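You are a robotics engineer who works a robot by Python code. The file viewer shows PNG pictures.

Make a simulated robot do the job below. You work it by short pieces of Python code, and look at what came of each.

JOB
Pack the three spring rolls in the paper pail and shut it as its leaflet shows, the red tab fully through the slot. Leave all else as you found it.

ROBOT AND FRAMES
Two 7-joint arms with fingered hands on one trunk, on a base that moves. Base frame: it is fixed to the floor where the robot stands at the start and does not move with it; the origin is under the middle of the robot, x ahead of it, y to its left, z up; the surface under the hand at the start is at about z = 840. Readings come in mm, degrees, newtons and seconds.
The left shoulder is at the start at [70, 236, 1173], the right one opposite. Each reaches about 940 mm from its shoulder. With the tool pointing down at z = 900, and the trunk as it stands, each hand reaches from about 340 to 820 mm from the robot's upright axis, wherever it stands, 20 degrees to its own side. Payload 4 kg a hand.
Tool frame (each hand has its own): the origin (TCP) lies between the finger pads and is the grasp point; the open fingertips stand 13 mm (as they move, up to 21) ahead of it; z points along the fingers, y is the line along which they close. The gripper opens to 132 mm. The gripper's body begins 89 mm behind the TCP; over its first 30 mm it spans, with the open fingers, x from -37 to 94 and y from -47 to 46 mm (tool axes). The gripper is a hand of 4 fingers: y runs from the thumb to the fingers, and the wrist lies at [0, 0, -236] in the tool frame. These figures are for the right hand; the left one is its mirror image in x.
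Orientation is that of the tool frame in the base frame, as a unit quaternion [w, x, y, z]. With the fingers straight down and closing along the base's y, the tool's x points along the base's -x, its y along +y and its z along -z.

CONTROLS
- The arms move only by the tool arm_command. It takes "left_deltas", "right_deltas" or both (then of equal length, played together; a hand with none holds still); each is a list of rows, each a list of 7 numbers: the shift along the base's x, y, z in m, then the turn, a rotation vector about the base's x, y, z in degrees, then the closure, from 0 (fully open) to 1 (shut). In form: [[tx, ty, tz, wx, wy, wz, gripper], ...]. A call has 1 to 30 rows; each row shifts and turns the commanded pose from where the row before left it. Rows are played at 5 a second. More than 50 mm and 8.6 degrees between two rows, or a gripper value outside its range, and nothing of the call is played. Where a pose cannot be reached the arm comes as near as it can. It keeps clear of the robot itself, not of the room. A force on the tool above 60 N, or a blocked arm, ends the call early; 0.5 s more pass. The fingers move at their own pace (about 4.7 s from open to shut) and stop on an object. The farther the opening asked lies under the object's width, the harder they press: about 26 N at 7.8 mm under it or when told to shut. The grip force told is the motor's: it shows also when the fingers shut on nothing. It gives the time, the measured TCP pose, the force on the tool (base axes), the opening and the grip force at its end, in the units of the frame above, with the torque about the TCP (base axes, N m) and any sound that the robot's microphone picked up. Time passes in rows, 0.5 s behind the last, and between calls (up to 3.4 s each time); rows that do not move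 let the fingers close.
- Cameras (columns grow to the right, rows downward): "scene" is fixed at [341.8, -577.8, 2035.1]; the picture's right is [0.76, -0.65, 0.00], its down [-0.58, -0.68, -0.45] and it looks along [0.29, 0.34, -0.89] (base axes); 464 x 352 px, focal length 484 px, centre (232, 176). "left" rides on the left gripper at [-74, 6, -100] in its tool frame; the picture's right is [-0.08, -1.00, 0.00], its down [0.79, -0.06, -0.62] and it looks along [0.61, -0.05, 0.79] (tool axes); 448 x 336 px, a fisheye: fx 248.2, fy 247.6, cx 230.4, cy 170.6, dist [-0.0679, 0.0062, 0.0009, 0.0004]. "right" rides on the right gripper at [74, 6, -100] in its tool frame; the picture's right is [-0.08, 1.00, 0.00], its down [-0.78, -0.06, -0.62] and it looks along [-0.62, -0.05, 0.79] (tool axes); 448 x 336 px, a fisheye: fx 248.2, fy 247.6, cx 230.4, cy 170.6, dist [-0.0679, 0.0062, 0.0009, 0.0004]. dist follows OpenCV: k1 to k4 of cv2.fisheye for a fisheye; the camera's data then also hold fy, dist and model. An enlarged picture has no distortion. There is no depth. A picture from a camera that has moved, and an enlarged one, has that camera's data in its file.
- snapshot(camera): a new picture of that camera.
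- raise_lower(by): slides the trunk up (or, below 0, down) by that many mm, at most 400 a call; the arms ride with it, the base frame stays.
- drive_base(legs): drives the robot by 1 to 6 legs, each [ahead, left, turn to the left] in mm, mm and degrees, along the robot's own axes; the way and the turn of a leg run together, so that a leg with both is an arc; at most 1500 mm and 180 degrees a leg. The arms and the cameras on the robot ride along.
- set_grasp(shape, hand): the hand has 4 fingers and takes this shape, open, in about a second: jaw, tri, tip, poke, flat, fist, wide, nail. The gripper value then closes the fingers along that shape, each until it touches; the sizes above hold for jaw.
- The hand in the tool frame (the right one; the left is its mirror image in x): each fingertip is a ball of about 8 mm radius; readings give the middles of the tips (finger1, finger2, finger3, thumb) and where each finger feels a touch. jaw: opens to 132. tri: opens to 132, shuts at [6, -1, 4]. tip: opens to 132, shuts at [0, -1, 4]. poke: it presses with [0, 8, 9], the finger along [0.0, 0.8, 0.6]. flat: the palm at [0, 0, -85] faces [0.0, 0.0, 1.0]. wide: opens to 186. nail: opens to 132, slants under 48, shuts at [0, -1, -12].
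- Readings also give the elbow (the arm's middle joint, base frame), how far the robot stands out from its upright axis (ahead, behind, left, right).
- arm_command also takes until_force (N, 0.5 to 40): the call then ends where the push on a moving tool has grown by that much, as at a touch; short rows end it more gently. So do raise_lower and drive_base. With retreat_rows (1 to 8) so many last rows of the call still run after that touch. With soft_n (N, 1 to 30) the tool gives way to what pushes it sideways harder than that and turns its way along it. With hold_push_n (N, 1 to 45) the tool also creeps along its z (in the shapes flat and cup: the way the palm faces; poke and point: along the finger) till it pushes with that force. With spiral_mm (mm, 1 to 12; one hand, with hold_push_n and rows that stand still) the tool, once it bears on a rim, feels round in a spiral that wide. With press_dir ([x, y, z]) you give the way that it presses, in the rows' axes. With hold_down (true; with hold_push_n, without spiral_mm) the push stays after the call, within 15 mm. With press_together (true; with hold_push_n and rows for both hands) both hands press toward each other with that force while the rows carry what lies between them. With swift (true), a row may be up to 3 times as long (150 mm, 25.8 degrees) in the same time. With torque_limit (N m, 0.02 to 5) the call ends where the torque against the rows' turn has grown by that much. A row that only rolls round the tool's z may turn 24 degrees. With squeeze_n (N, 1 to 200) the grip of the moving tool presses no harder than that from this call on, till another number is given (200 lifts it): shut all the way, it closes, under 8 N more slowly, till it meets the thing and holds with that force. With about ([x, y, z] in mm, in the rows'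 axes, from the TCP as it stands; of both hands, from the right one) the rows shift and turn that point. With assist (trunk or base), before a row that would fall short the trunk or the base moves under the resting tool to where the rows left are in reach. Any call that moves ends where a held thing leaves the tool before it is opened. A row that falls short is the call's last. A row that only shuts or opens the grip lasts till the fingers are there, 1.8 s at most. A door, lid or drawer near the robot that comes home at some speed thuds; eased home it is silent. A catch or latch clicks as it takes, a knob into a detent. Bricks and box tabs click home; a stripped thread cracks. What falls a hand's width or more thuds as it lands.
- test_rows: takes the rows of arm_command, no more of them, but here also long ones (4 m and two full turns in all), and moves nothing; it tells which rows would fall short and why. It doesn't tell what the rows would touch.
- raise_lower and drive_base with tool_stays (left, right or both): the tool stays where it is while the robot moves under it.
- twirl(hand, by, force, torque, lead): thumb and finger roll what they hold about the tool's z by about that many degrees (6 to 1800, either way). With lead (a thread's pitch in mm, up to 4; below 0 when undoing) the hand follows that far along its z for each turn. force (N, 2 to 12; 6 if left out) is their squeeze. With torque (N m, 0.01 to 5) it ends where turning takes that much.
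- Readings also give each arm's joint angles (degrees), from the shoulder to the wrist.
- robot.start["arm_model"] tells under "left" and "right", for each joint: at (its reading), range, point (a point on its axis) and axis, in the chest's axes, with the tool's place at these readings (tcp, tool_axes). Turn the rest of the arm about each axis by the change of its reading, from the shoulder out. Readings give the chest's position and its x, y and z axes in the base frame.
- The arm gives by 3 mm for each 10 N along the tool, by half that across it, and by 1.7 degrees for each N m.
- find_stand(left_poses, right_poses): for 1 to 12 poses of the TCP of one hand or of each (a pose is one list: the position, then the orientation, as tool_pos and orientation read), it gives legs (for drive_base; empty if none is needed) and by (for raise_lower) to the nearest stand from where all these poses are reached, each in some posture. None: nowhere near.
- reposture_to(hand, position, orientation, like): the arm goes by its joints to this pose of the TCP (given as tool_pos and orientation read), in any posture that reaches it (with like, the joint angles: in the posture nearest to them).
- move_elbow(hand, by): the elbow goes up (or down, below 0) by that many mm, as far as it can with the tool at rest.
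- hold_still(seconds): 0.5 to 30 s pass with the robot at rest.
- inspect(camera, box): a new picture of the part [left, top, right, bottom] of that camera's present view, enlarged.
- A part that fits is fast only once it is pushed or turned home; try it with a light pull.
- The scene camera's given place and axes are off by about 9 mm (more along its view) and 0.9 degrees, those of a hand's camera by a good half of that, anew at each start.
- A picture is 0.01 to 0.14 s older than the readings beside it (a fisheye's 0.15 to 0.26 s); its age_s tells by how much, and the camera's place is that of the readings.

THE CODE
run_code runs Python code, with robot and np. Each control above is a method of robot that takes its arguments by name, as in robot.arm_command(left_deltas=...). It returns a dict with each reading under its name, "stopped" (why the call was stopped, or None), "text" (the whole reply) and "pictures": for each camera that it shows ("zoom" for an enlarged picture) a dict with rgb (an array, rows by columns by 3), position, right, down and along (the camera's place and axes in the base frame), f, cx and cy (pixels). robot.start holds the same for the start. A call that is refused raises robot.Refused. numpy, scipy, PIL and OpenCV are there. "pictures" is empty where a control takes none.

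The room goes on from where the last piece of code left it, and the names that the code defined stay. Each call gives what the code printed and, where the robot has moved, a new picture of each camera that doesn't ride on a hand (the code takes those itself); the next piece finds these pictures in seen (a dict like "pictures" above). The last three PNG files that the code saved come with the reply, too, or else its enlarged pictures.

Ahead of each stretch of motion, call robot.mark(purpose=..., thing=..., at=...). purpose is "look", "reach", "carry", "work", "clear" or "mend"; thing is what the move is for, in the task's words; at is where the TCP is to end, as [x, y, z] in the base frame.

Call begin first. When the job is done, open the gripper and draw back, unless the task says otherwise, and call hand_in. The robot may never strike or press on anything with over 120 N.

Request:
begin()

```text
The code runs in /workdir/runs/start0.
time: 0.0
left_tool_pos: [464.1, 145.8, 1044.5]
left_orientation: [0.0, 0.0, 1.0, 0.0]
left_force: [0.6, -0.2, 0.7]
left_ft_torque: [0.0, -0.01, -0.02]
left_gripper_width: 131.8
left_finger_force: 0.1
left_shape: jaw
left_fingertips: [[-23.3, 73.3, 4.9], [-0.1, 74.5, 4.7], [22.1, 74.0, 4.7], [0.6, -76.1, 3.4]]
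left_joint angles: [138.0, 30.2, -117.5, 114.4, -72.3, 36.3, -100.2]
left_elbow: [291.4, 387.4, 1398.1]
right_tool_pos: [458.4, -156.8, 965.6]
right_orientation: [-0.001, 0.0, 1.0, 0.0]
right_force: [0.3, 0.1, 0.1]
right_ft_torque: [-0.01, 0.03, -0.03]
right_gripper_width: 131.8
right_finger_force: 0.1
right_shape: jaw
right_fingertips: [[23.2, 73.7, 5.3], [0.0, 73.1, 5.3], [-22.5, 74.2, 4.4], [-0.2, -75.0, 4.1]]
right_joint angles: [121.6, 35.8, -109.5, 118.4, -77.6, 22.0, 80.7]
right_elbow: [329.9, -413.2, 1323.3]
trunk travel left (down, up): [-653.0, 287.0]
robot x, y, heading: [-2.3, 1.4, 0.1]
stands out: [563.0, 288.0, 463.0, 489.0]
chest position: [3.5, -0.6, 1172.9]
chest axes: [[1.0, 0.0, -0.0034], [0.0, 1.0, 0.0001], [0.0034, -0.0001, 1.0]]
at 0 s; pictures: scene
```

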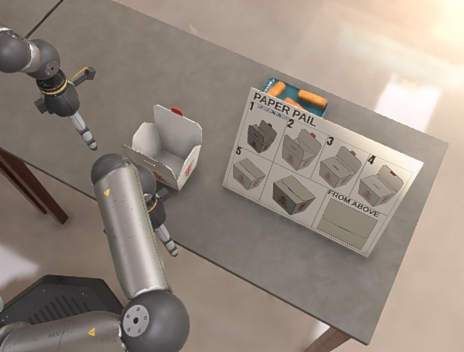

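```python
from PIL import Image
import json
def save(p,name,scale=1):
    im=Image.fromarray(np.asarray(p['rgb']).astype(np.uint8))
    if scale!=1: im=im.resize((int(im.width*scale),int(im.height*scale)),Image.LANCZOS)
    im.save(name)
print(robot.start.keys())
r=robot.inspect(camera='scene',box=[215,75,435,265]); 
print(r['text']); z=r['pictures']['zoom']; print(z['rgb'].shape,{k:v for k,v in z.items() if k!='rgb'}); save(z,'a.png',2)
r=robot.inspect(camera='scene',box=[110,95,220,205]); save(r['pictures']['zoom'],'b.png',2)
r=robot.inspect(camera='scene',box=[250,65,340,135]); save(r['pictures']['zoom'],'c.png',2)
```

```text
dict_keys(['stopped', 'text', 'time', 'left_tool_pos', 'left_orientation', 'left_force', 'left_ft_torque', 'left_gripper_width', 'left_finger_force', 'left_shape', 'left_fingertips', 'left_joint angles', 'left_elbow', 'right_tool_pos', 'right_orientation', 'right_force', 'right_ft_torque', 'right_gripper_width', 'right_finger_force', 'right_shape', 'right_fingertips', 'right_joint angles', 'right_elbow', 'trunk travel left (down, up)', 'robot x, y, heading', 'stands out', 'chest position', 'chest axes', 'pictures', 'arm_model'])
1.85 times; it has an f, cx and cy of its own
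(352, 464, 3) {'position': array([ 341.8, -577.8, 2035.1]), 'right': array([ 0.7616, -0.648 ,  0.    ]), 'down': array([-0.5798, -0.6815, -0.4465]), 'along': array([ 0.2894,  0.3401, -0.8948]), 'f': 895.9, 'cx': 59.7, 'cy': 187.1, 'age_s': 0.072}
at 0 s; pictures: a.png, b.png, c.png
```

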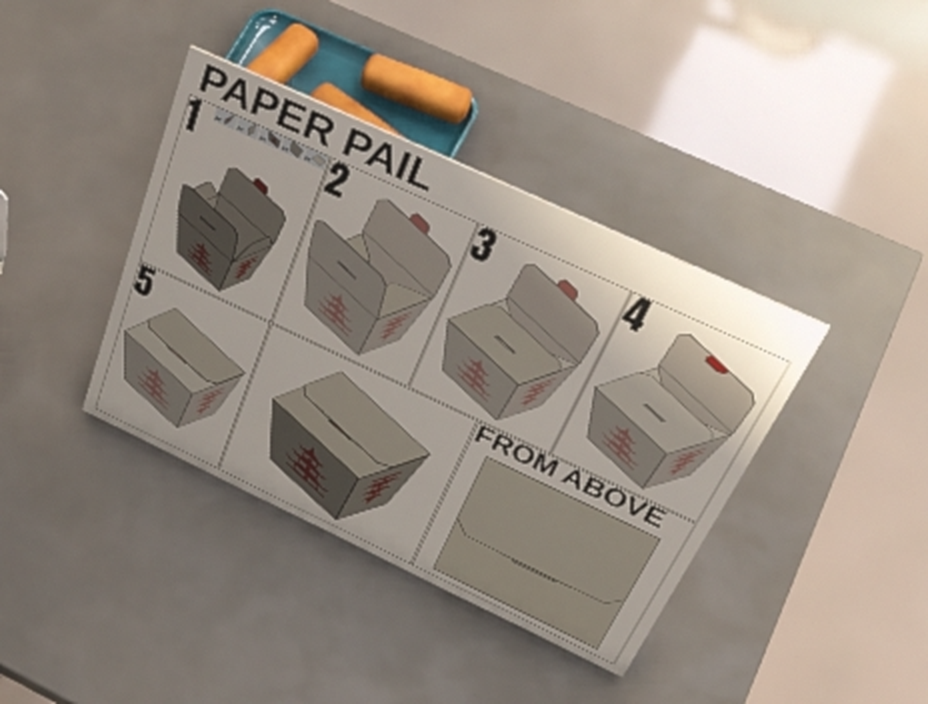

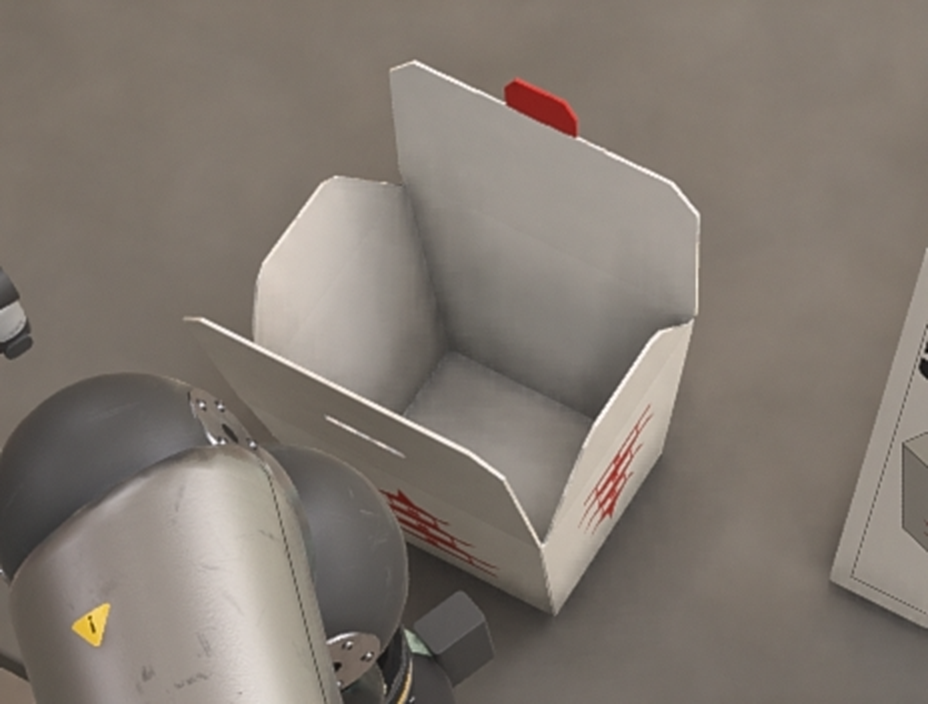

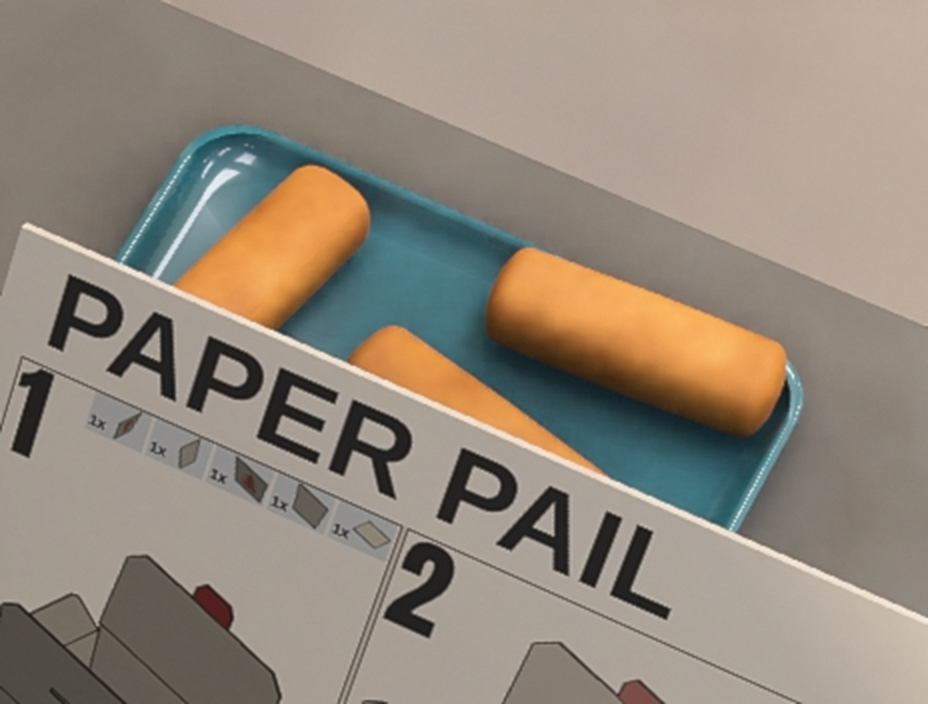

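```python
r=robot.inspect(camera='scene',box=[240,100,325,178]); save(r['pictures']['zoom'],'a.png',2)
r=robot.inspect(camera='scene',box=[315,130,410,210]); save(r['pictures']['zoom'],'b.png',2)
r=robot.inspect(camera='scene',box=[225,145,320,222]); save(r['pictures']['zoom'],'c.png',2)
```

```text
at 0 s; pictures: a.png, b.png, c.png
```

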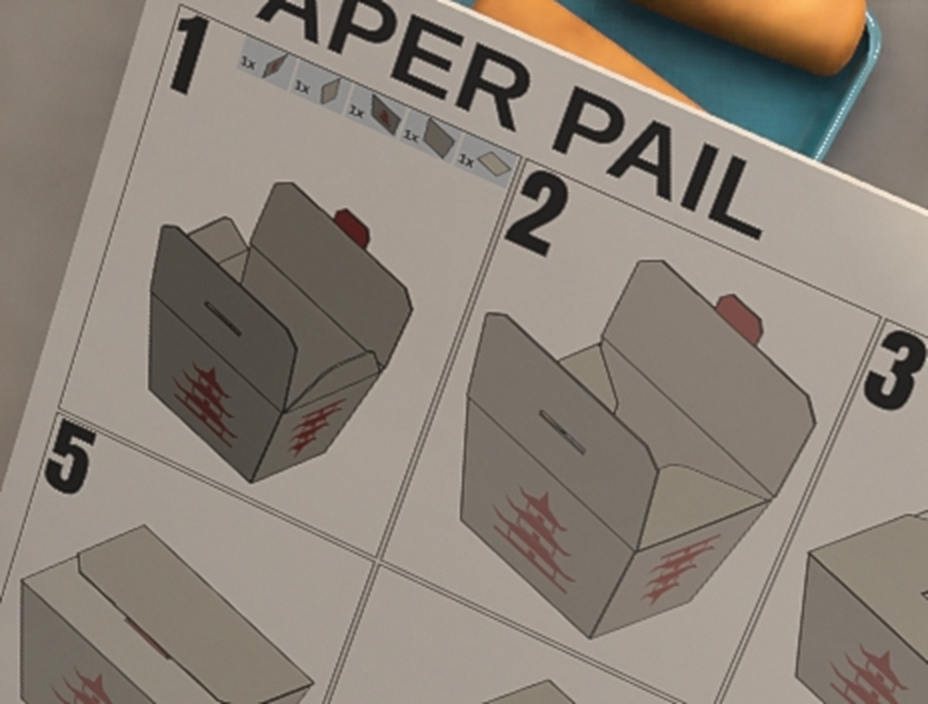

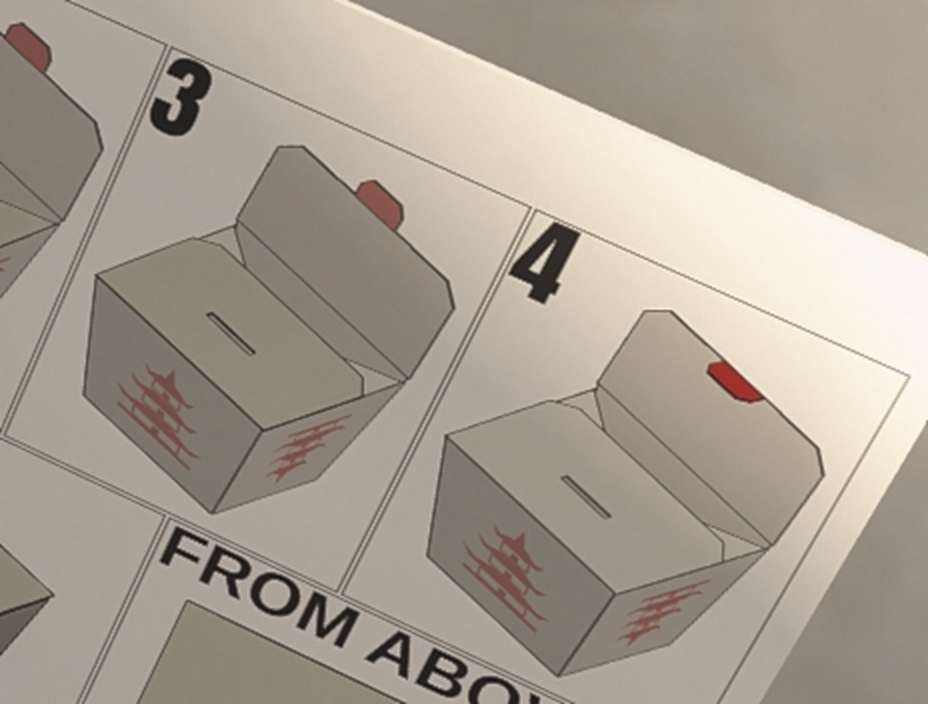

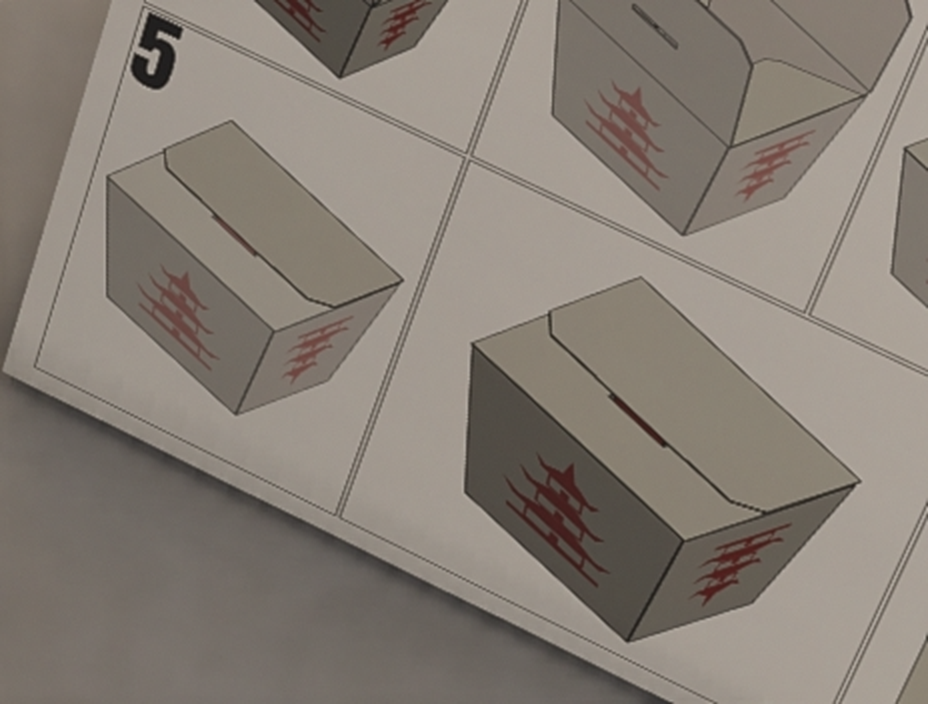

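```python
L0=robot.snapshot(camera='left')['pictures']['left']; save(L0,'a.png',2)
R0=robot.snapshot(camera='right')['pictures']['right']; save(R0,'b.png',2)
S0=robot.snapshot(camera='scene')['pictures']['scene']; save(S0,'c.png',2)
for p in (L0,R0,S0): print({k:v for k,v in p.items() if k!='rgb'})
print(robot.start['arm_model'])
```

```text
{'position': array([ 536.7,  151.4, 1145.6]), 'right': array([ 7.610e-02, -9.971e-01,  7.000e-04]), 'down': array([-0.7841, -0.0595,  0.6178]), 'along': array([-0.6159, -0.0475, -0.7864]), 'f': 248.2, 'cx': 230.4, 'cy': 170.6, 'fy': 247.6, 'dist': array([-0.0679,  0.0062,  0.0009,  0.0004]), 'model': 'fisheye', 'age_s': 0.194}
{'position': array([ 386.4, -151.2, 1066. ]), 'right': array([ 7.760e-02,  9.969e-01, -9.000e-04]), 'down': array([ 0.7859, -0.0606,  0.6153]), 'along': array([ 0.6134, -0.0485, -0.7883]), 'f': 248.2, 'cx': 230.4, 'cy': 170.6, 'fy': 247.6, 'dist': array([-0.0679,  0.0062,  0.0009,  0.0004]), 'model': 'fisheye', 'age_s': 0.262}
{'position': array([ 341.8, -577.8, 2035.1]), 'right': array([ 0.7616, -0.648 ,  0.    ]), 'down': array([-0.5798, -0.6815, -0.4465]), 'along': array([ 0.2894,  0.3401, -0.8948]), 'f': 483.6, 'cx': 232.0, 'cy': 176.0, 'age_s': 0.072}
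{'left': {'at': [137.99, 30.23, -117.54, 114.36, -72.28, 36.31, -100.19], 'range': [[-66.0, 170.0], [-23.0, 147.0], [-147.0, 147.0], [2.0, 144.0], [-84.0, 84.0], [-115.0, 115.0], [-172.0, 172.0]], 'point': [[66.0, 162.4, 0.5], [66.0, 235.6, 0.5], [126.1, 288.1, 67.6], [286.3, 386.5, 224.9], [408.5, 137.2, 175.5], [454.5, 145.5, 112.5], [454.9, 145.5, 57.5]], 'axis': [[0.0, -1.0, 0.0001], [-0.7452, 0.0001, 0.6668], [-0.5761, -0.5036, -0.6438], [0.5056, 0.3994, -0.7648], [-0.7897, -0.1428, -0.5966], [-0.1772, 0.9842, -0.001], [-0.0057, 0.0, 1.0]], 'slides': [False, False, False, False, False, False, False], 'tcp': [455.9, 145.5, -123.8], 'tool_axes': [[-1.0, -0.0003, -0.0057], [-0.0003, 1.0, 0.0], [0.0057, 0.0, -1.0]]}, 'right': {'at': [121.62, 35.76, -109.48, 118.4, -77.65, 21.98, 80.7], 'range': [[-66.0, 170.0], [-23.0, 147.0], [-147.0, 147.0], [2.0, 144.0], [-84.0, 84.0], [-115.0, 115.0], [-172.0, 172.0]], 'point': [[66.0, -162.2, 0.5], [66.0, -235.4, 0.5], [137.9, -296.3, 45.1], [325.7, -414.4, 149.4], [421.3, -152.7, 106.0], [450.7, -157.5, 33.4], [451.0, -157.5, -21.6]], 'axis': [[0.0, -1.0, 0.0001], [0.5272, -0.0001, -0.8497], [0.6895, -0.5844, 0.4278], [-0.3313, 0.2707, 0.9038], [0.9128, -0.1503, 0.3797], [0.1622, 0.9868, 0.0006], [0.0059, -0.0003, -1.0]], 'slides': [False, False, False, False, False, False, False], 'tcp': [452.1, -157.6, -203.0], 'tool_axes': [[-1.0, 0.0007, -0.0059], [0.0007, 1.0, -0.0003], [0.0059, -0.0003, -1.0]]}}
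at 0 s; pictures: a.png, b.png, c.png
```

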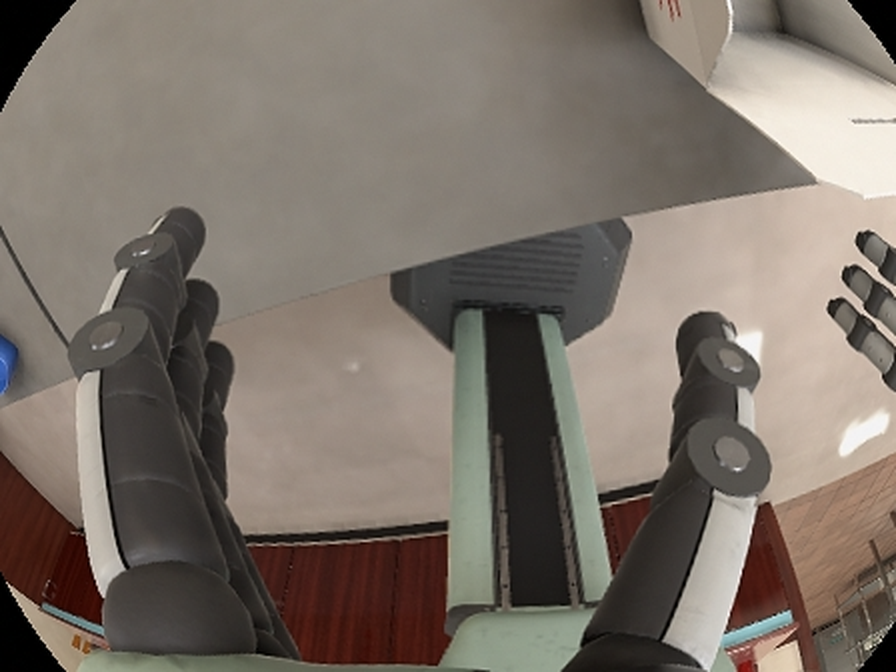

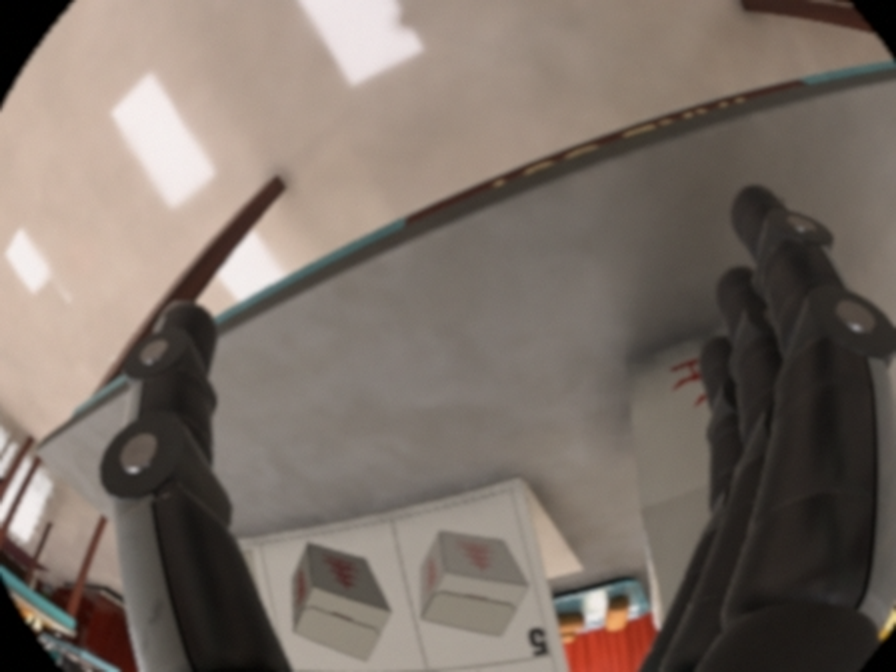

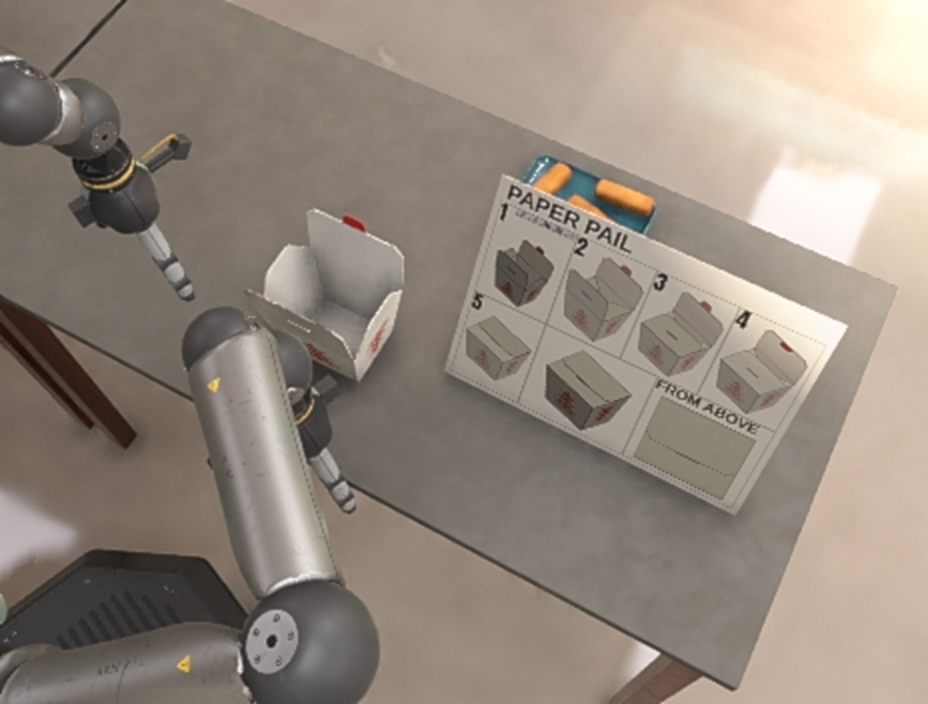

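```python
import cv2
from scipy.spatial.transform import Rotation as Rot
np.set_printoptions(precision=1,suppress=True,linewidth=150)
def ray(p,u,v):
    if p.get('model')=='fisheye':
        x=(u-p['cx'])/p['f']; y=(v-p['cy'])/p['fy']; td=np.hypot(x,y); th=td; k=p['dist']
        for _ in range(20):
            f=th*(1+k[0]*th**2+k[1]*th**4+k[2]*th**6+k[3]*th**8)-td
            df=1+3*k[0]*th**2+5*k[1]*th**4+7*k[2]*th**6+9*k[3]*th**8
            th-=f/df
        s=np.sin(th)/max(td,1e-9); d=np.array([x*s,y*s,np.cos(th)])
    else:
        d=np.array([(u-p['cx'])/p['f'],(v-p['cy'])/p.get('fy',p['f']),1.])
    d=d[0]*np.array(p['right'])+d[1]*np.array(p['down'])+d[2]*np.array(p['along'])
    return np.array(p['position'],float),d/np.linalg.norm(d)
def proj(p,X):
    d=np.asarray(X,float)-np.array(p['position'])
    x,y,z=d@np.array(p['right']),d@np.array(p['down']),d@np.array(p['along'])
    if p.get('model')=='fisheye':
        r=np.hypot(x,y); th=np.arctan2(r,z); k=p['dist']
        td=th*(1+k[0]*th**2+k[1]*th**4+k[2]*th**6+k[3]*th**8)
        return np.stack([p['cx']+p['f']*td*x/r,p['cy']+p['fy']*td*y/r],-1)
    return np.stack([p['cx']+p['f']*x/z,p['cy']+p.get('fy',p['f'])*y/z],-1)
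def onz(p,u,v,z,s=1):
    o,d=ray(p,u/s,v/s); return o+d*(z-o[2])/d[2]
def tri(obs):
    A=np.zeros((3,3));b=np.zeros(3); rs=[]
    for p,u,v in obs:
        o,d=ray(p,u,v); M=np.eye(3)-np.outer(d,d); A+=M;b+=M@o; rs.append((o,M))
    X=np.linalg.solve(A,b); return X,[round(float(np.linalg.norm(M@(X-o))),1) for o,M in rs]
for n,uv in dict(tcorner_near=(735,688),tcorner_far=(896,288),tnear=(0,295),tnear2=(360,483),tfar=(228,0),leafL=(445,371),leafR=(736,515)).items():
    print(n,onz(S0,*uv,840,2))
PZ=robot.inspect(camera='scene',box=[110,95,220,205])['pictures']['zoom']
for n,uv in dict(b_nr=(555,614),b_fr=(663,455),b_fl_in=(452,350)).items(): print(n,onz(PZ,*uv,840,2))
for z in (900,910,920,930):
    print(z,[onz(PZ,*uv,z,2) for uv in [(543,545),(694,319),(402,184)]])
TZ=robot.inspect(camera='scene',box=[250,65,340,135])['pictures']['zoom']
for n,uv in dict(r1far=(340,190),r1n=(230,310),r2a=(505,290),r2b=(770,390),r3a=(375,345),t1=(220,125),t2=(800,370)).items(): print(n,onz(TZ,*uv,858,2))
print('leaf bottom left from right cam',onz(R0,521,479,840,2),'stand back',onz(R0,582,570,840,2))
print(tri([(S0,445/2,371/2),(R0,521/2,479/2)]))
print('table edge R',onz(R0,405,228,840,2),onz(R0,805,90,840,2))
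print('table edge L',onz(L0,620,219,840,2),onz(L0,220,323,840,2))
```

```text
tcorner_near [ 684.8 -666.8  840. ]
tcorner_far [1264.4 -445.5  840. ]
tnear [284.3 373.2 840. ]
tnear2 [ 503.2 -180.6  840. ]
tfar [855.2 640.  840. ]
leafL [ 689.7 -128.8  840. ]
leafR [ 841.8 -524.8  840. ]
b_nr [589.6 -65.1 840. ]
b_fr [672.  -35.1 840. ]
b_fl_in [633.5  66.7 840. ]
900 [array([592.3, -63.1, 900. ]), array([706. , -19.9, 900. ]), array([651.9, 114.8, 900. ])]
910 [array([590.1, -67.6, 910. ]), array([702.7, -24.8, 910. ]), array([649.2, 108.7, 910. ])]
920 [array([587.9, -72.2, 920. ]), array([699.5, -29.8, 920. ]), array([646.4, 102.5, 920. ])]
930 [array([585.7, -76.7, 930. ]), array([696.3, -34.7, 930. ]), array([643.7,  96.4, 930. ])]
r1far [1039.1    6.6  858. ]
r1n [984.5  -4.3 858. ]
r2a [1051.2  -51.7  858. ]
r2b [1085.4 -127.6  858. ]
r3a [1008.4  -41.2  858. ]
t1 [1028.1   47.7  858. ]
t2 [1097.2 -128.3  858. ]
leaf bottom left from right cam [ 701.2 -129.1  840. ] stand back [890.8 -57.3 840. ]
(array([ 687.4, -131.1,  849.2]), [1.1, 1.1])
table edge R [ 488.2 -187.4  840. ] [404.9  33.2 840. ]
table edge L [413.6  30.9 840. ] [301.5 336.2 840. ]
at 0 s; pictures: 011_zoom.png, 012_zoom.png
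```

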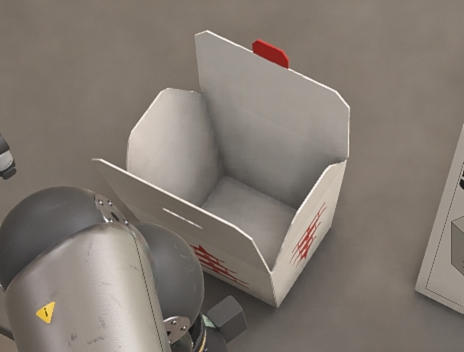

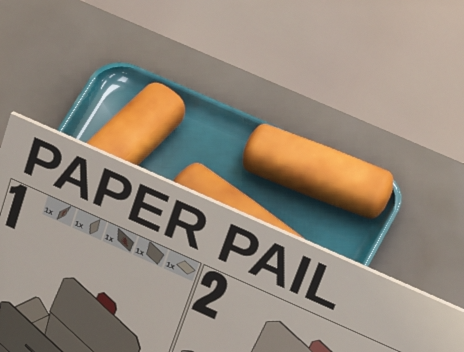

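```python
a=np.radians(21.05); U=np.array([np.cos(a),np.sin(a),0]); V=np.array([-np.sin(a),np.cos(a),0]); Z=np.array([0,0,1.])
def T(X): X=np.asarray(X); return np.array([X@U,X@V,X[2]])
def B(u,v,z): return u*U+v*V+z*Z
def onplane(p,u,v,n,c,s=1):
    o,d=ray(p,u/s,v/s); return o+d*(c-o@n)/(d@n)
print('leaf BL',T(onz(S0,445,371,843,2)),'BR',T(onz(S0,736,515,843,2)))
vl=T(onz(S0,445,371,843,2))[1]; vr=T(onz(S0,736,515,843,2))[1]
print('TL',T(onplane(S0,502,175,V,vl,2)),'TR',T(onplane(S0,848,326,V,vr,2)))
for n,uv in dict(r1far=(340,190),r1n=(230,310),r2a=(505,290),r2b=(770,390),r3a=(375,345),t1=(220,125),t2=(800,370)).items(): print(n,T(onz(TZ,*uv,860,2)))
for n,uv in dict(tcorner_near=(735,688),tcorner_far=(896,288),tnear=(0,295),tnear2=(360,483),tfar=(228,0)).items():
    print(n,T(onz(S0,*uv,840,2)))
print('leg',T(onz(S0,130,445,0,2)),T(onz(S0,90,428,0,2)),T(onz(R0,283,182,0,2)),T(onz(R0,742,8,0,2)))
LZ0=robot.inspect(camera='left',box=[300,0,448,111])['pictures']['zoom']; save(LZ0,'a.png',2)
RZ0=robot.inspect(camera='right',box=[230,216,390,336])['pictures']['zoom']; save(RZ0,'b.png',2)
PZ2=robot.inspect(camera='scene',box=[115,100,210,195])['pictures']['zoom']; save(PZ2,'c.png',3)
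```

```text
leaf BL [ 596.2 -368.7  843. ] BR [ 595.9 -791.8  843. ]
TL [ 744.1 -368.7 1108. ] TR [ 744.2 -791.8 1109. ]
r1far [ 970.6 -367.6  860. ]
r1n [ 915.8 -358.2  860. ]
r2a [ 961.1 -426.2  860. ]
r2b [ 965.7 -509.2  860. ]
r3a [ 925.  -401.1  860. ]
t1 [ 975.1 -325.3  860. ]
t2 [ 976.4 -514.1  860. ]
tcorner_near [ 399.6 -868.3  840. ]
tcorner_far [1020.  -869.9  840. ]
tnear [399.4 246.2 840. ]
tnear2 [ 404.7 -349.3  840. ]
tfar [1028.   290.2  840. ]
leg [440.5 370.2   0. ] [430.2 474.9  -0. ] [ 445.6 -812.1    0. ] [454.7 365.4   0. ]
at 0 s; pictures: a.png, b.png, c.png
```

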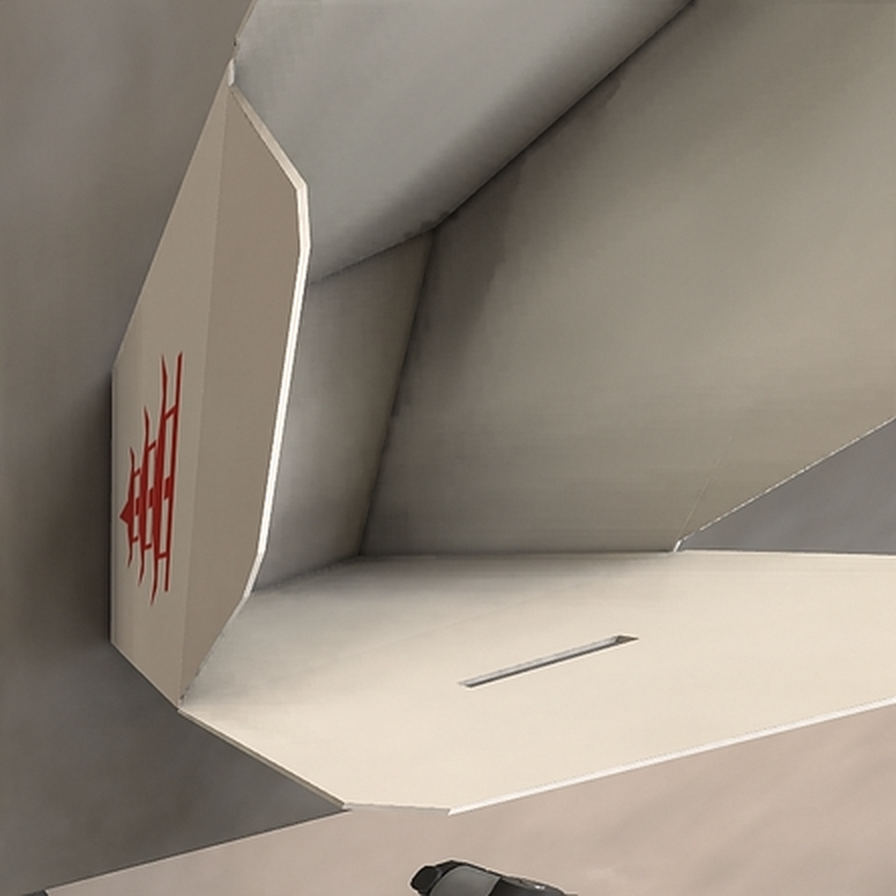

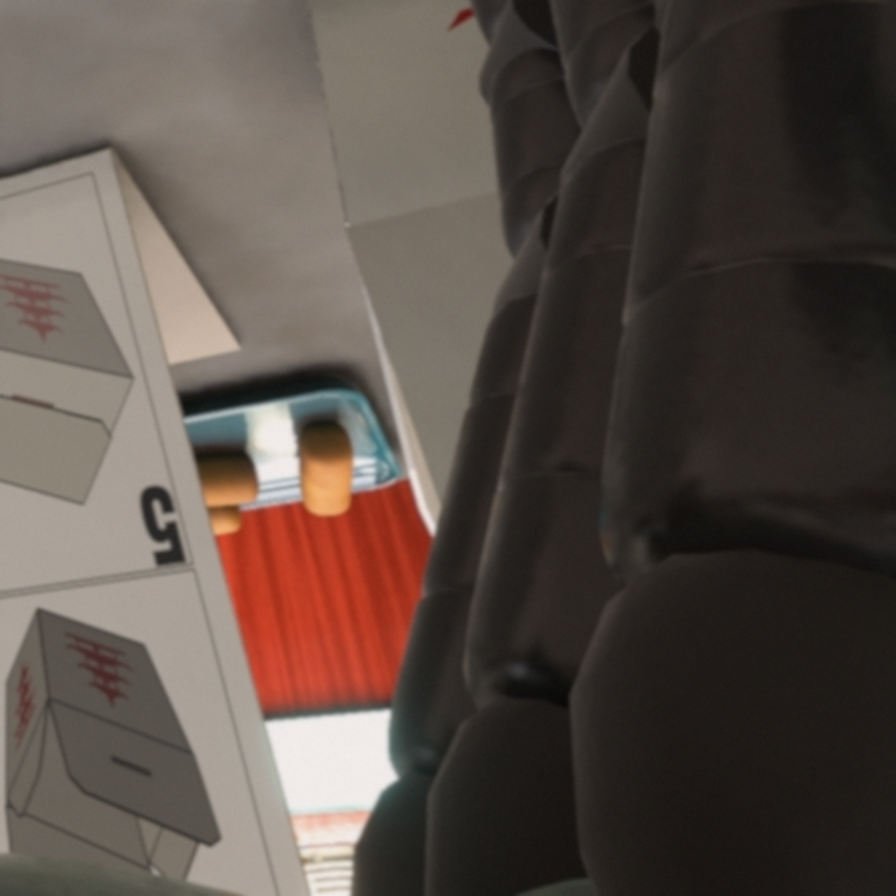

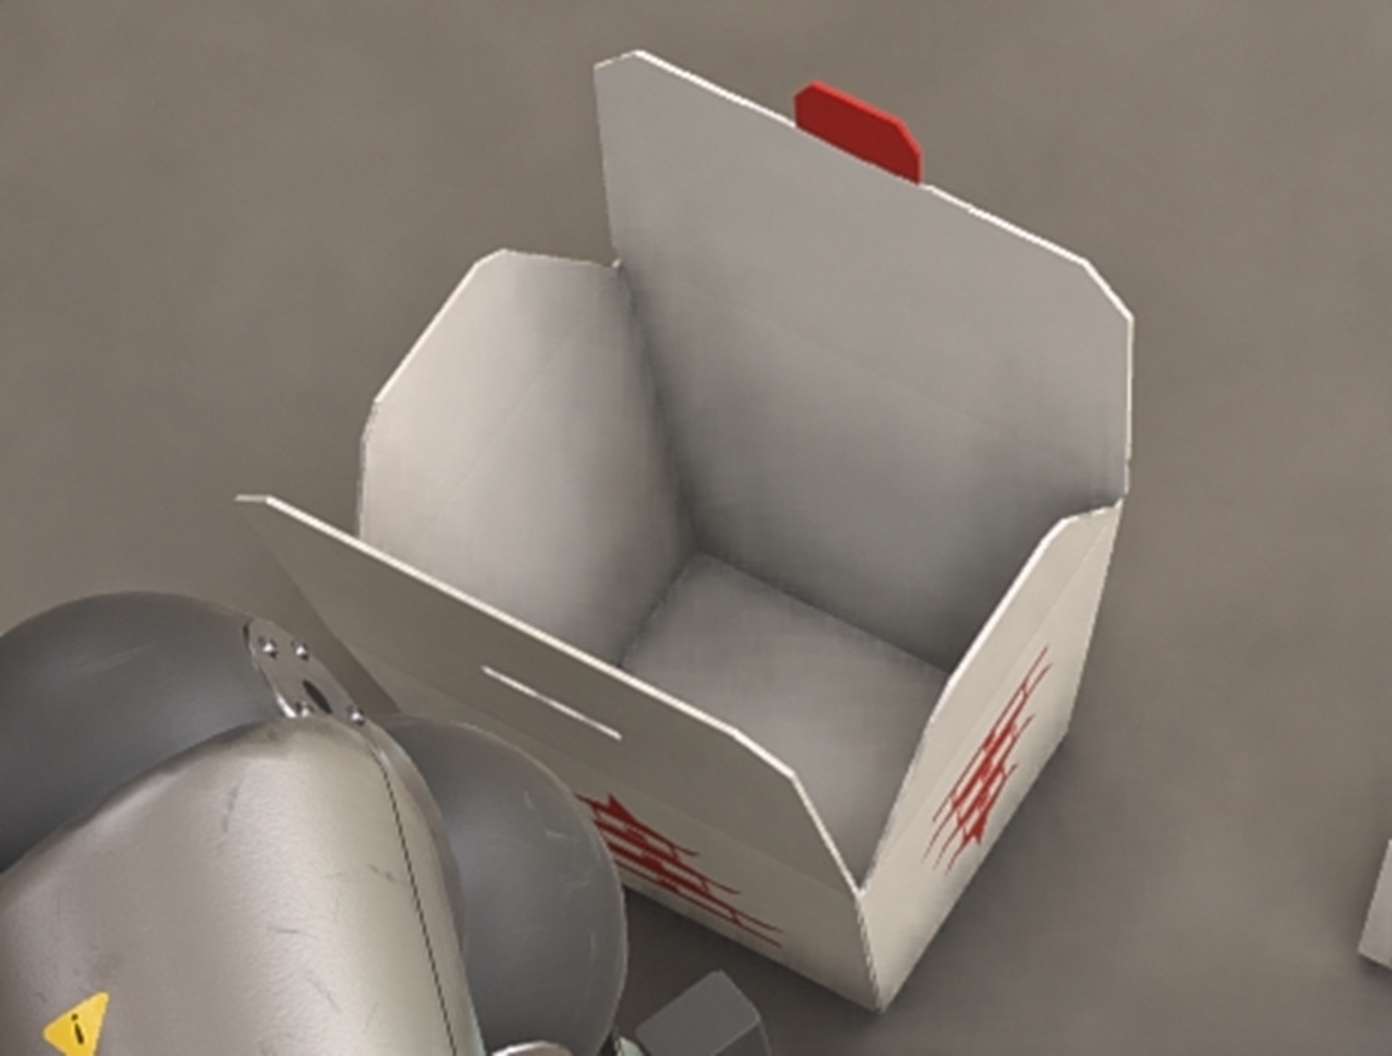

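```python
from scipy.optimize import least_squares
names='cx cy psi ab bb At Bt H Lf thf c ds ws Lb thb wt lt tht ct Ls thl thr s1 s2 l2 z0'.split()
x0=dict(cx=612,cy=0,psi=20,ab=44,bb=55,At=60,Bt=71,H=80,Lf=75,thf=15,c=10,ds=40,ws=20,Lb=75,thb=15,wt=17,lt=18,tht=0,ct=5,Ls=45,thl=10,thr=10,s1=30,s2=40,l2=38,z0=840)
def pail_pts(q):
    P={}
    s=lambda d:np.sin(np.radians(d)); c=lambda d:np.cos(np.radians(d))
    for nf,sa in (('f',-1),('b',1)):
        for nl,sb in (('l',1),('r',-1)):
            P['B'+nf+nl]=[sa*q['ab'],sb*q['bb'],0]
            P['I'+nf+nl]=[sa*(q['ab']-1),sb*(q['bb']-1),1.5]
            P['T'+nf+nl]=[sa*q['At'],sb*q['Bt'],q['H']]
            L=q['L'+nf]; th=q['th'+nf]
            fl=lambda l,b:[sa*(q['At']+l*s(th)),b,q['H']+l*c(th)]
            P[nf+'lo'+nl]=fl(L-q['c'],sb*q['Bt']); P[nf+'hi'+nl]=fl(L,sb*(q['Bt']-q['c']))
            if nf=='f': P['slot'+nl]=fl(q['ds'],sb*q['ws'])
            else:
                P['tab0'+nl]=fl(L,sb*q['wt'])
                d=np.array([s(th+q['tht']),0,c(th+q['tht'])])
                P['tab1'+nl]=np.array(fl(L,sb*q['wt']))+d*(q['lt']-q['ct']); P['tab2'+nl]=np.array(fl(L,sb*(q['wt']-q['ct'])))+d*q['lt']
            t=q['th'+nl]
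            P['s'+nl+'hi'+nf]=[sa*q['s1'],sb*(q['Bt']+q['Ls']*s(t)),q['H']+q['Ls']*c(t)]
            P['s'+nl+'lo'+nf]=[sa*q['s2'],sb*(q['Bt']+q['l2']*s(t)),q['H']+q['l2']*c(t)]
    R=Rot.from_euler('z',q['psi'],degrees=True).as_matrix()
    return {k:R@np.array(v,float)+[q['cx'],q['cy'],q['z0']] for k,v in P.items()}
oS=dict(Bfr=(881,1012),Bbr=(1068,733),Ibl=(698,550),Tfr=(860,895),Tbr=(1126,492),Tbl=(618,263),blol=(595,66),bhil=(640,51),bhir=(1087,262),blor=(1132,318),tab0l=(797,127),tab0r=(921,183),tab2l=(815,81),tab2r=(902,121),tab1l=(795,95),tab1r=(922,150),flol=(237,497),fhil=(268,498),fhir=(735,731),flor=(792,775),slotl=(484,668),slotr=(621,738),sllob=(503,250),slhib=(478,263),slhif=(376,402),sllof=(362,440),srlob=(1065,519),srhib=(1046,540))
oL=dict(Bfl=(112,642),Bbl=(113,372),Tfl=(179,710),Tbl=(231,65),Tfr=(675,550),Ifr=(360,555),Ibr=(435,230),flol=(345,806),fhil=(450,812),slotl=(463,685),slotr=(630,637),sllob=(302,188),slhib=(305,247),slhif=(262,552),sllof=(248,597))
oR=dict(Tfr=(347,227))
def pert(p,e):
    # e: shift (camera axes, mm) and turn (camera axes, deg)
    p=dict(p); M=np.array([p['right'],p['down'],p['along']]).T
    p['position']=np.array(p['position'])+M@e[:3]; M2=M@Rot.from_rotvec(np.radians(e[3:])).as_matrix()
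    p['right'],p['down'],p['along']=M2.T; return p
def res(x):
    q=dict(zip(names,x[:len(names)])); P=pail_pts(q); e=x[len(names):].reshape(3,6); r=[]
    for (p,o,s),ee,sg in zip(((PZ2,oS,3),(LZ0,oL,2),(RZ0,oR,2)),e,(1,.55,.55)):
        pp=pert(p,ee)
        for k,uv in o.items(): r+=list((proj(pp,P[k])-np.array(uv)/s)/1.0)
        r+=list(ee/(np.array([5,5,7,.5,.5,.5])*sg))
    r.append((q['z0']-840)/2)
    return np.array(r)
sol=least_squares(res,np.r_[[x0[n] for n in names],np.zeros(18)],loss='soft_l1')
Q=dict(zip(names,sol.x)); print({k:round(v,1) for k,v in Q.items()}); E=sol.x[len(names):].reshape(3,6); print(E); print(np.round(res(sol.x),1))
```

```text
{'cx': np.float64(609.3), 'cy': np.float64(1.5), 'psi': np.float64(21.0), 'ab': np.float64(44.1), 'bb': np.float64(54.8), 'At': np.float64(58.9), 'Bt': np.float64(70.4), 'H': np.float64(105.2), 'Lf': np.float64(94.7), 'thf': np.float64(8.5), 'c': np.float64(11.7), 'ds': np.float64(44.1), 'ws': np.float64(18.2), 'Lb': np.float64(79.6), 'thb': np.float64(8.2), 'wt': np.float64(16.4), 'lt': np.float64(17.1), 'tht': np.float64(1.9), 'ct': np.float64(5.5), 'Ls': np.float64(45.3), 'thl': np.float64(7.2), 'thr': np.float64(6.1), 's1': np.float64(21.0), 's2': np.float64(28.9), 'l2': np.float64(40.7), 'z0': np.float64(841.4)}
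[[-0.3  0.6  0.9  0.  -0.1  0. ]
 [-1.7 -0.6 -2.2  0.1 -0.1 -0.2]
 [-1.9 -2.9  3.8  0.1 -0.1 -0. ]]
[ 0.7  0.2 -0.5 -0.4 -0.4  0.6  0.7  1.5 -0.1  3.  -0.3 -1.9  1.   0.  -0.6  0.2 -0.6 -0.2 -0.6 -0.5 -0.  -0.3  0.4  0.7  0.5  0.7 -0.3  0.5  0.3
 -1.5  0.1 -0.2  0.1  0.4 -0.4  0.5 -0.6  0.4 -0.1  0.  -0.1 -1.4  0.6 -1.4 -0.  -0.1  0.2  0.2  0.1 -0.2  0.2 -0.2 -0.1  0.3  0.3 -0.8 -0.1  0.1
  0.1  0.  -0.1  0.  -0.2  0.3 -0.2 -0.7 -0.  -0.9 -1.1 -0.2  1.4  0.2 -0.5 -0.4  0.1  0.1  1.5 -0.7  0.  -0.6 -0.1  1.2 -0.5  0.7  0.1 -0.1  0.4
  0.5 -0.1  0.5 -0.5 -0.1 -0.6 -0.2 -0.6  0.3 -0.4 -0.7 -0.1 -0.1 -0.7 -1.1  1.   0.3 -0.3 -0.   0.7]
at 0 s; pictures: none, as the robot has not moved
```

```python
HZ=robot.inspect(camera='scene',box=[0,20,130,160])['pictures']['zoom']
def draw(p,pts,name,scale=2,lines=()):
    im=np.asarray(Image.fromarray(p['rgb'].astype(np.uint8)).resize((p['rgb'].shape[1]*scale,p['rgb'].shape[0]*scale),Image.LANCZOS)).copy()
    for X in pts:
        uv=proj(p,X)*scale; cv2.circle(im,(int(round(uv[0])),int(round(uv[1]))),3,(0,255,0),1)
    for A_,B_ in lines:
        uv=proj(p,np.linspace(A_,B_,12))*scale; cv2.polylines(im,[np.round(uv).astype(np.int32)],False,(0,255,255),1)
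    Image.fromarray(im).save(name)
st=robot.start; t=np.array(st['left_tool_pos'])
draw(HZ,[L0['position'],t,t+[0,-76,-4],t+[0,0,89],t+[0,0,138],t+[0,0,236]],'a.png',3)
for z in (200,250,300,350): print(z,onz(L0,510,310,z,2),onz(L0,392,275,z,2),onz(L0,632,235,z,2))
print(onplane(L0,455,560,np.array([0,1,0.]),60,2),onplane(L0,455,320,np.array([0,1,0.]),60,2))
def quat(R): x,y,z,w=R.as_quat(); return [w,x,y,z]
def Rq(q): return Rot.from_quat([q[1],q[2],q[3],q[0]])
RD=Rq([0,0,1,0])
def Rz(d): return Rot.from_euler('z',d,degrees=True)
ps=[list(B(963,-468,860))+quat(Rz(21+90)*RD),list(B(935,-362,860))+quat(Rz(21)*RD),list(B(569,-217,880))+quat(Rz(21+90)*RD),list(B(569,-217,1080))+quat(Rz(21+90)*RD)]
print(robot.find_stand(right_poses=ps)); print(robot.find_stand(left_poses=ps))
print(robot.test_rows(right_deltas=[[0,0,.1,0,0,0,0],[.3,0,0,0,0,0,0]]))
```

```text
200 [-103.2  -12.5  200. ] [-28.5 261.  200. ] [ 121.7 -258.7  200. ]
250 [-69.4  -3.9 250. ] [  1.4 255.2 250. ] [ 143.6 -237.   250. ]
300 [-35.6   4.8 300. ] [ 31.3 249.4 300. ] [ 165.5 -215.4  300. ]
350 [ -1.7  13.5 350. ] [ 61.2 243.6 350. ] [ 187.5 -193.7  350. ]
[-895.3   60.   439.9] [-1064.4    60.  -1086.1]
{'stopped': None, 'text': 'legs: [[375.0, -150.0, 0.0], [0.0, 0.0, 30.0]]\nby: 0.0', 'legs': [[375.0, -150.0, 0.0], [0.0, 0.0, 30.0]], 'by': 0.0, 'pictures': {}}
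{'stopped': None, 'text': 'legs: [[375.0, -450.0, 0.0], [0.0, 0.0, -30.0]]\nby: 0.0', 'legs': [[375.0, -450.0, 0.0], [0.0, 0.0, -30.0]], 'by': 0.0, 'pictures': {}}
{'stopped': None, 'text': 'right hand would fall short: row 2 (row 2: joint 3, 5 at its end (1 is at the shoulder); short by 77.0 mm and 0.0 degrees; another posture of the arm reaches the last pose; with assist the robot looks for a place from which the rows are in reach)\nright fingertips at the last pose, as now bent (base frame): [[735.0, -84.0, 1062.0], [758.0, -84.0, 1062.0], [781.0, -84.0, 1062.0], [757.0, -233.0, 1063.0]]', 'right hand would fall short': 'row 2 (row 2: joint 3, 5 at its end (1 is at the shoulder); short by 77.0 mm and 0.0 degrees; another posture of the arm reaches the last pose; with assist the robot looks for a place from which the rows are in reach)', 'right fingertips at the last pose, as now bent (base frame)': [[735.0, -84.0, 1062.0], [758.0, -84.0, 1062.0], [781.0, -84.0, 1062.0], [757.0, -233.0, 1063.0]], 'pictures': {}}
at 0 s; pictures: scene, a.png
```

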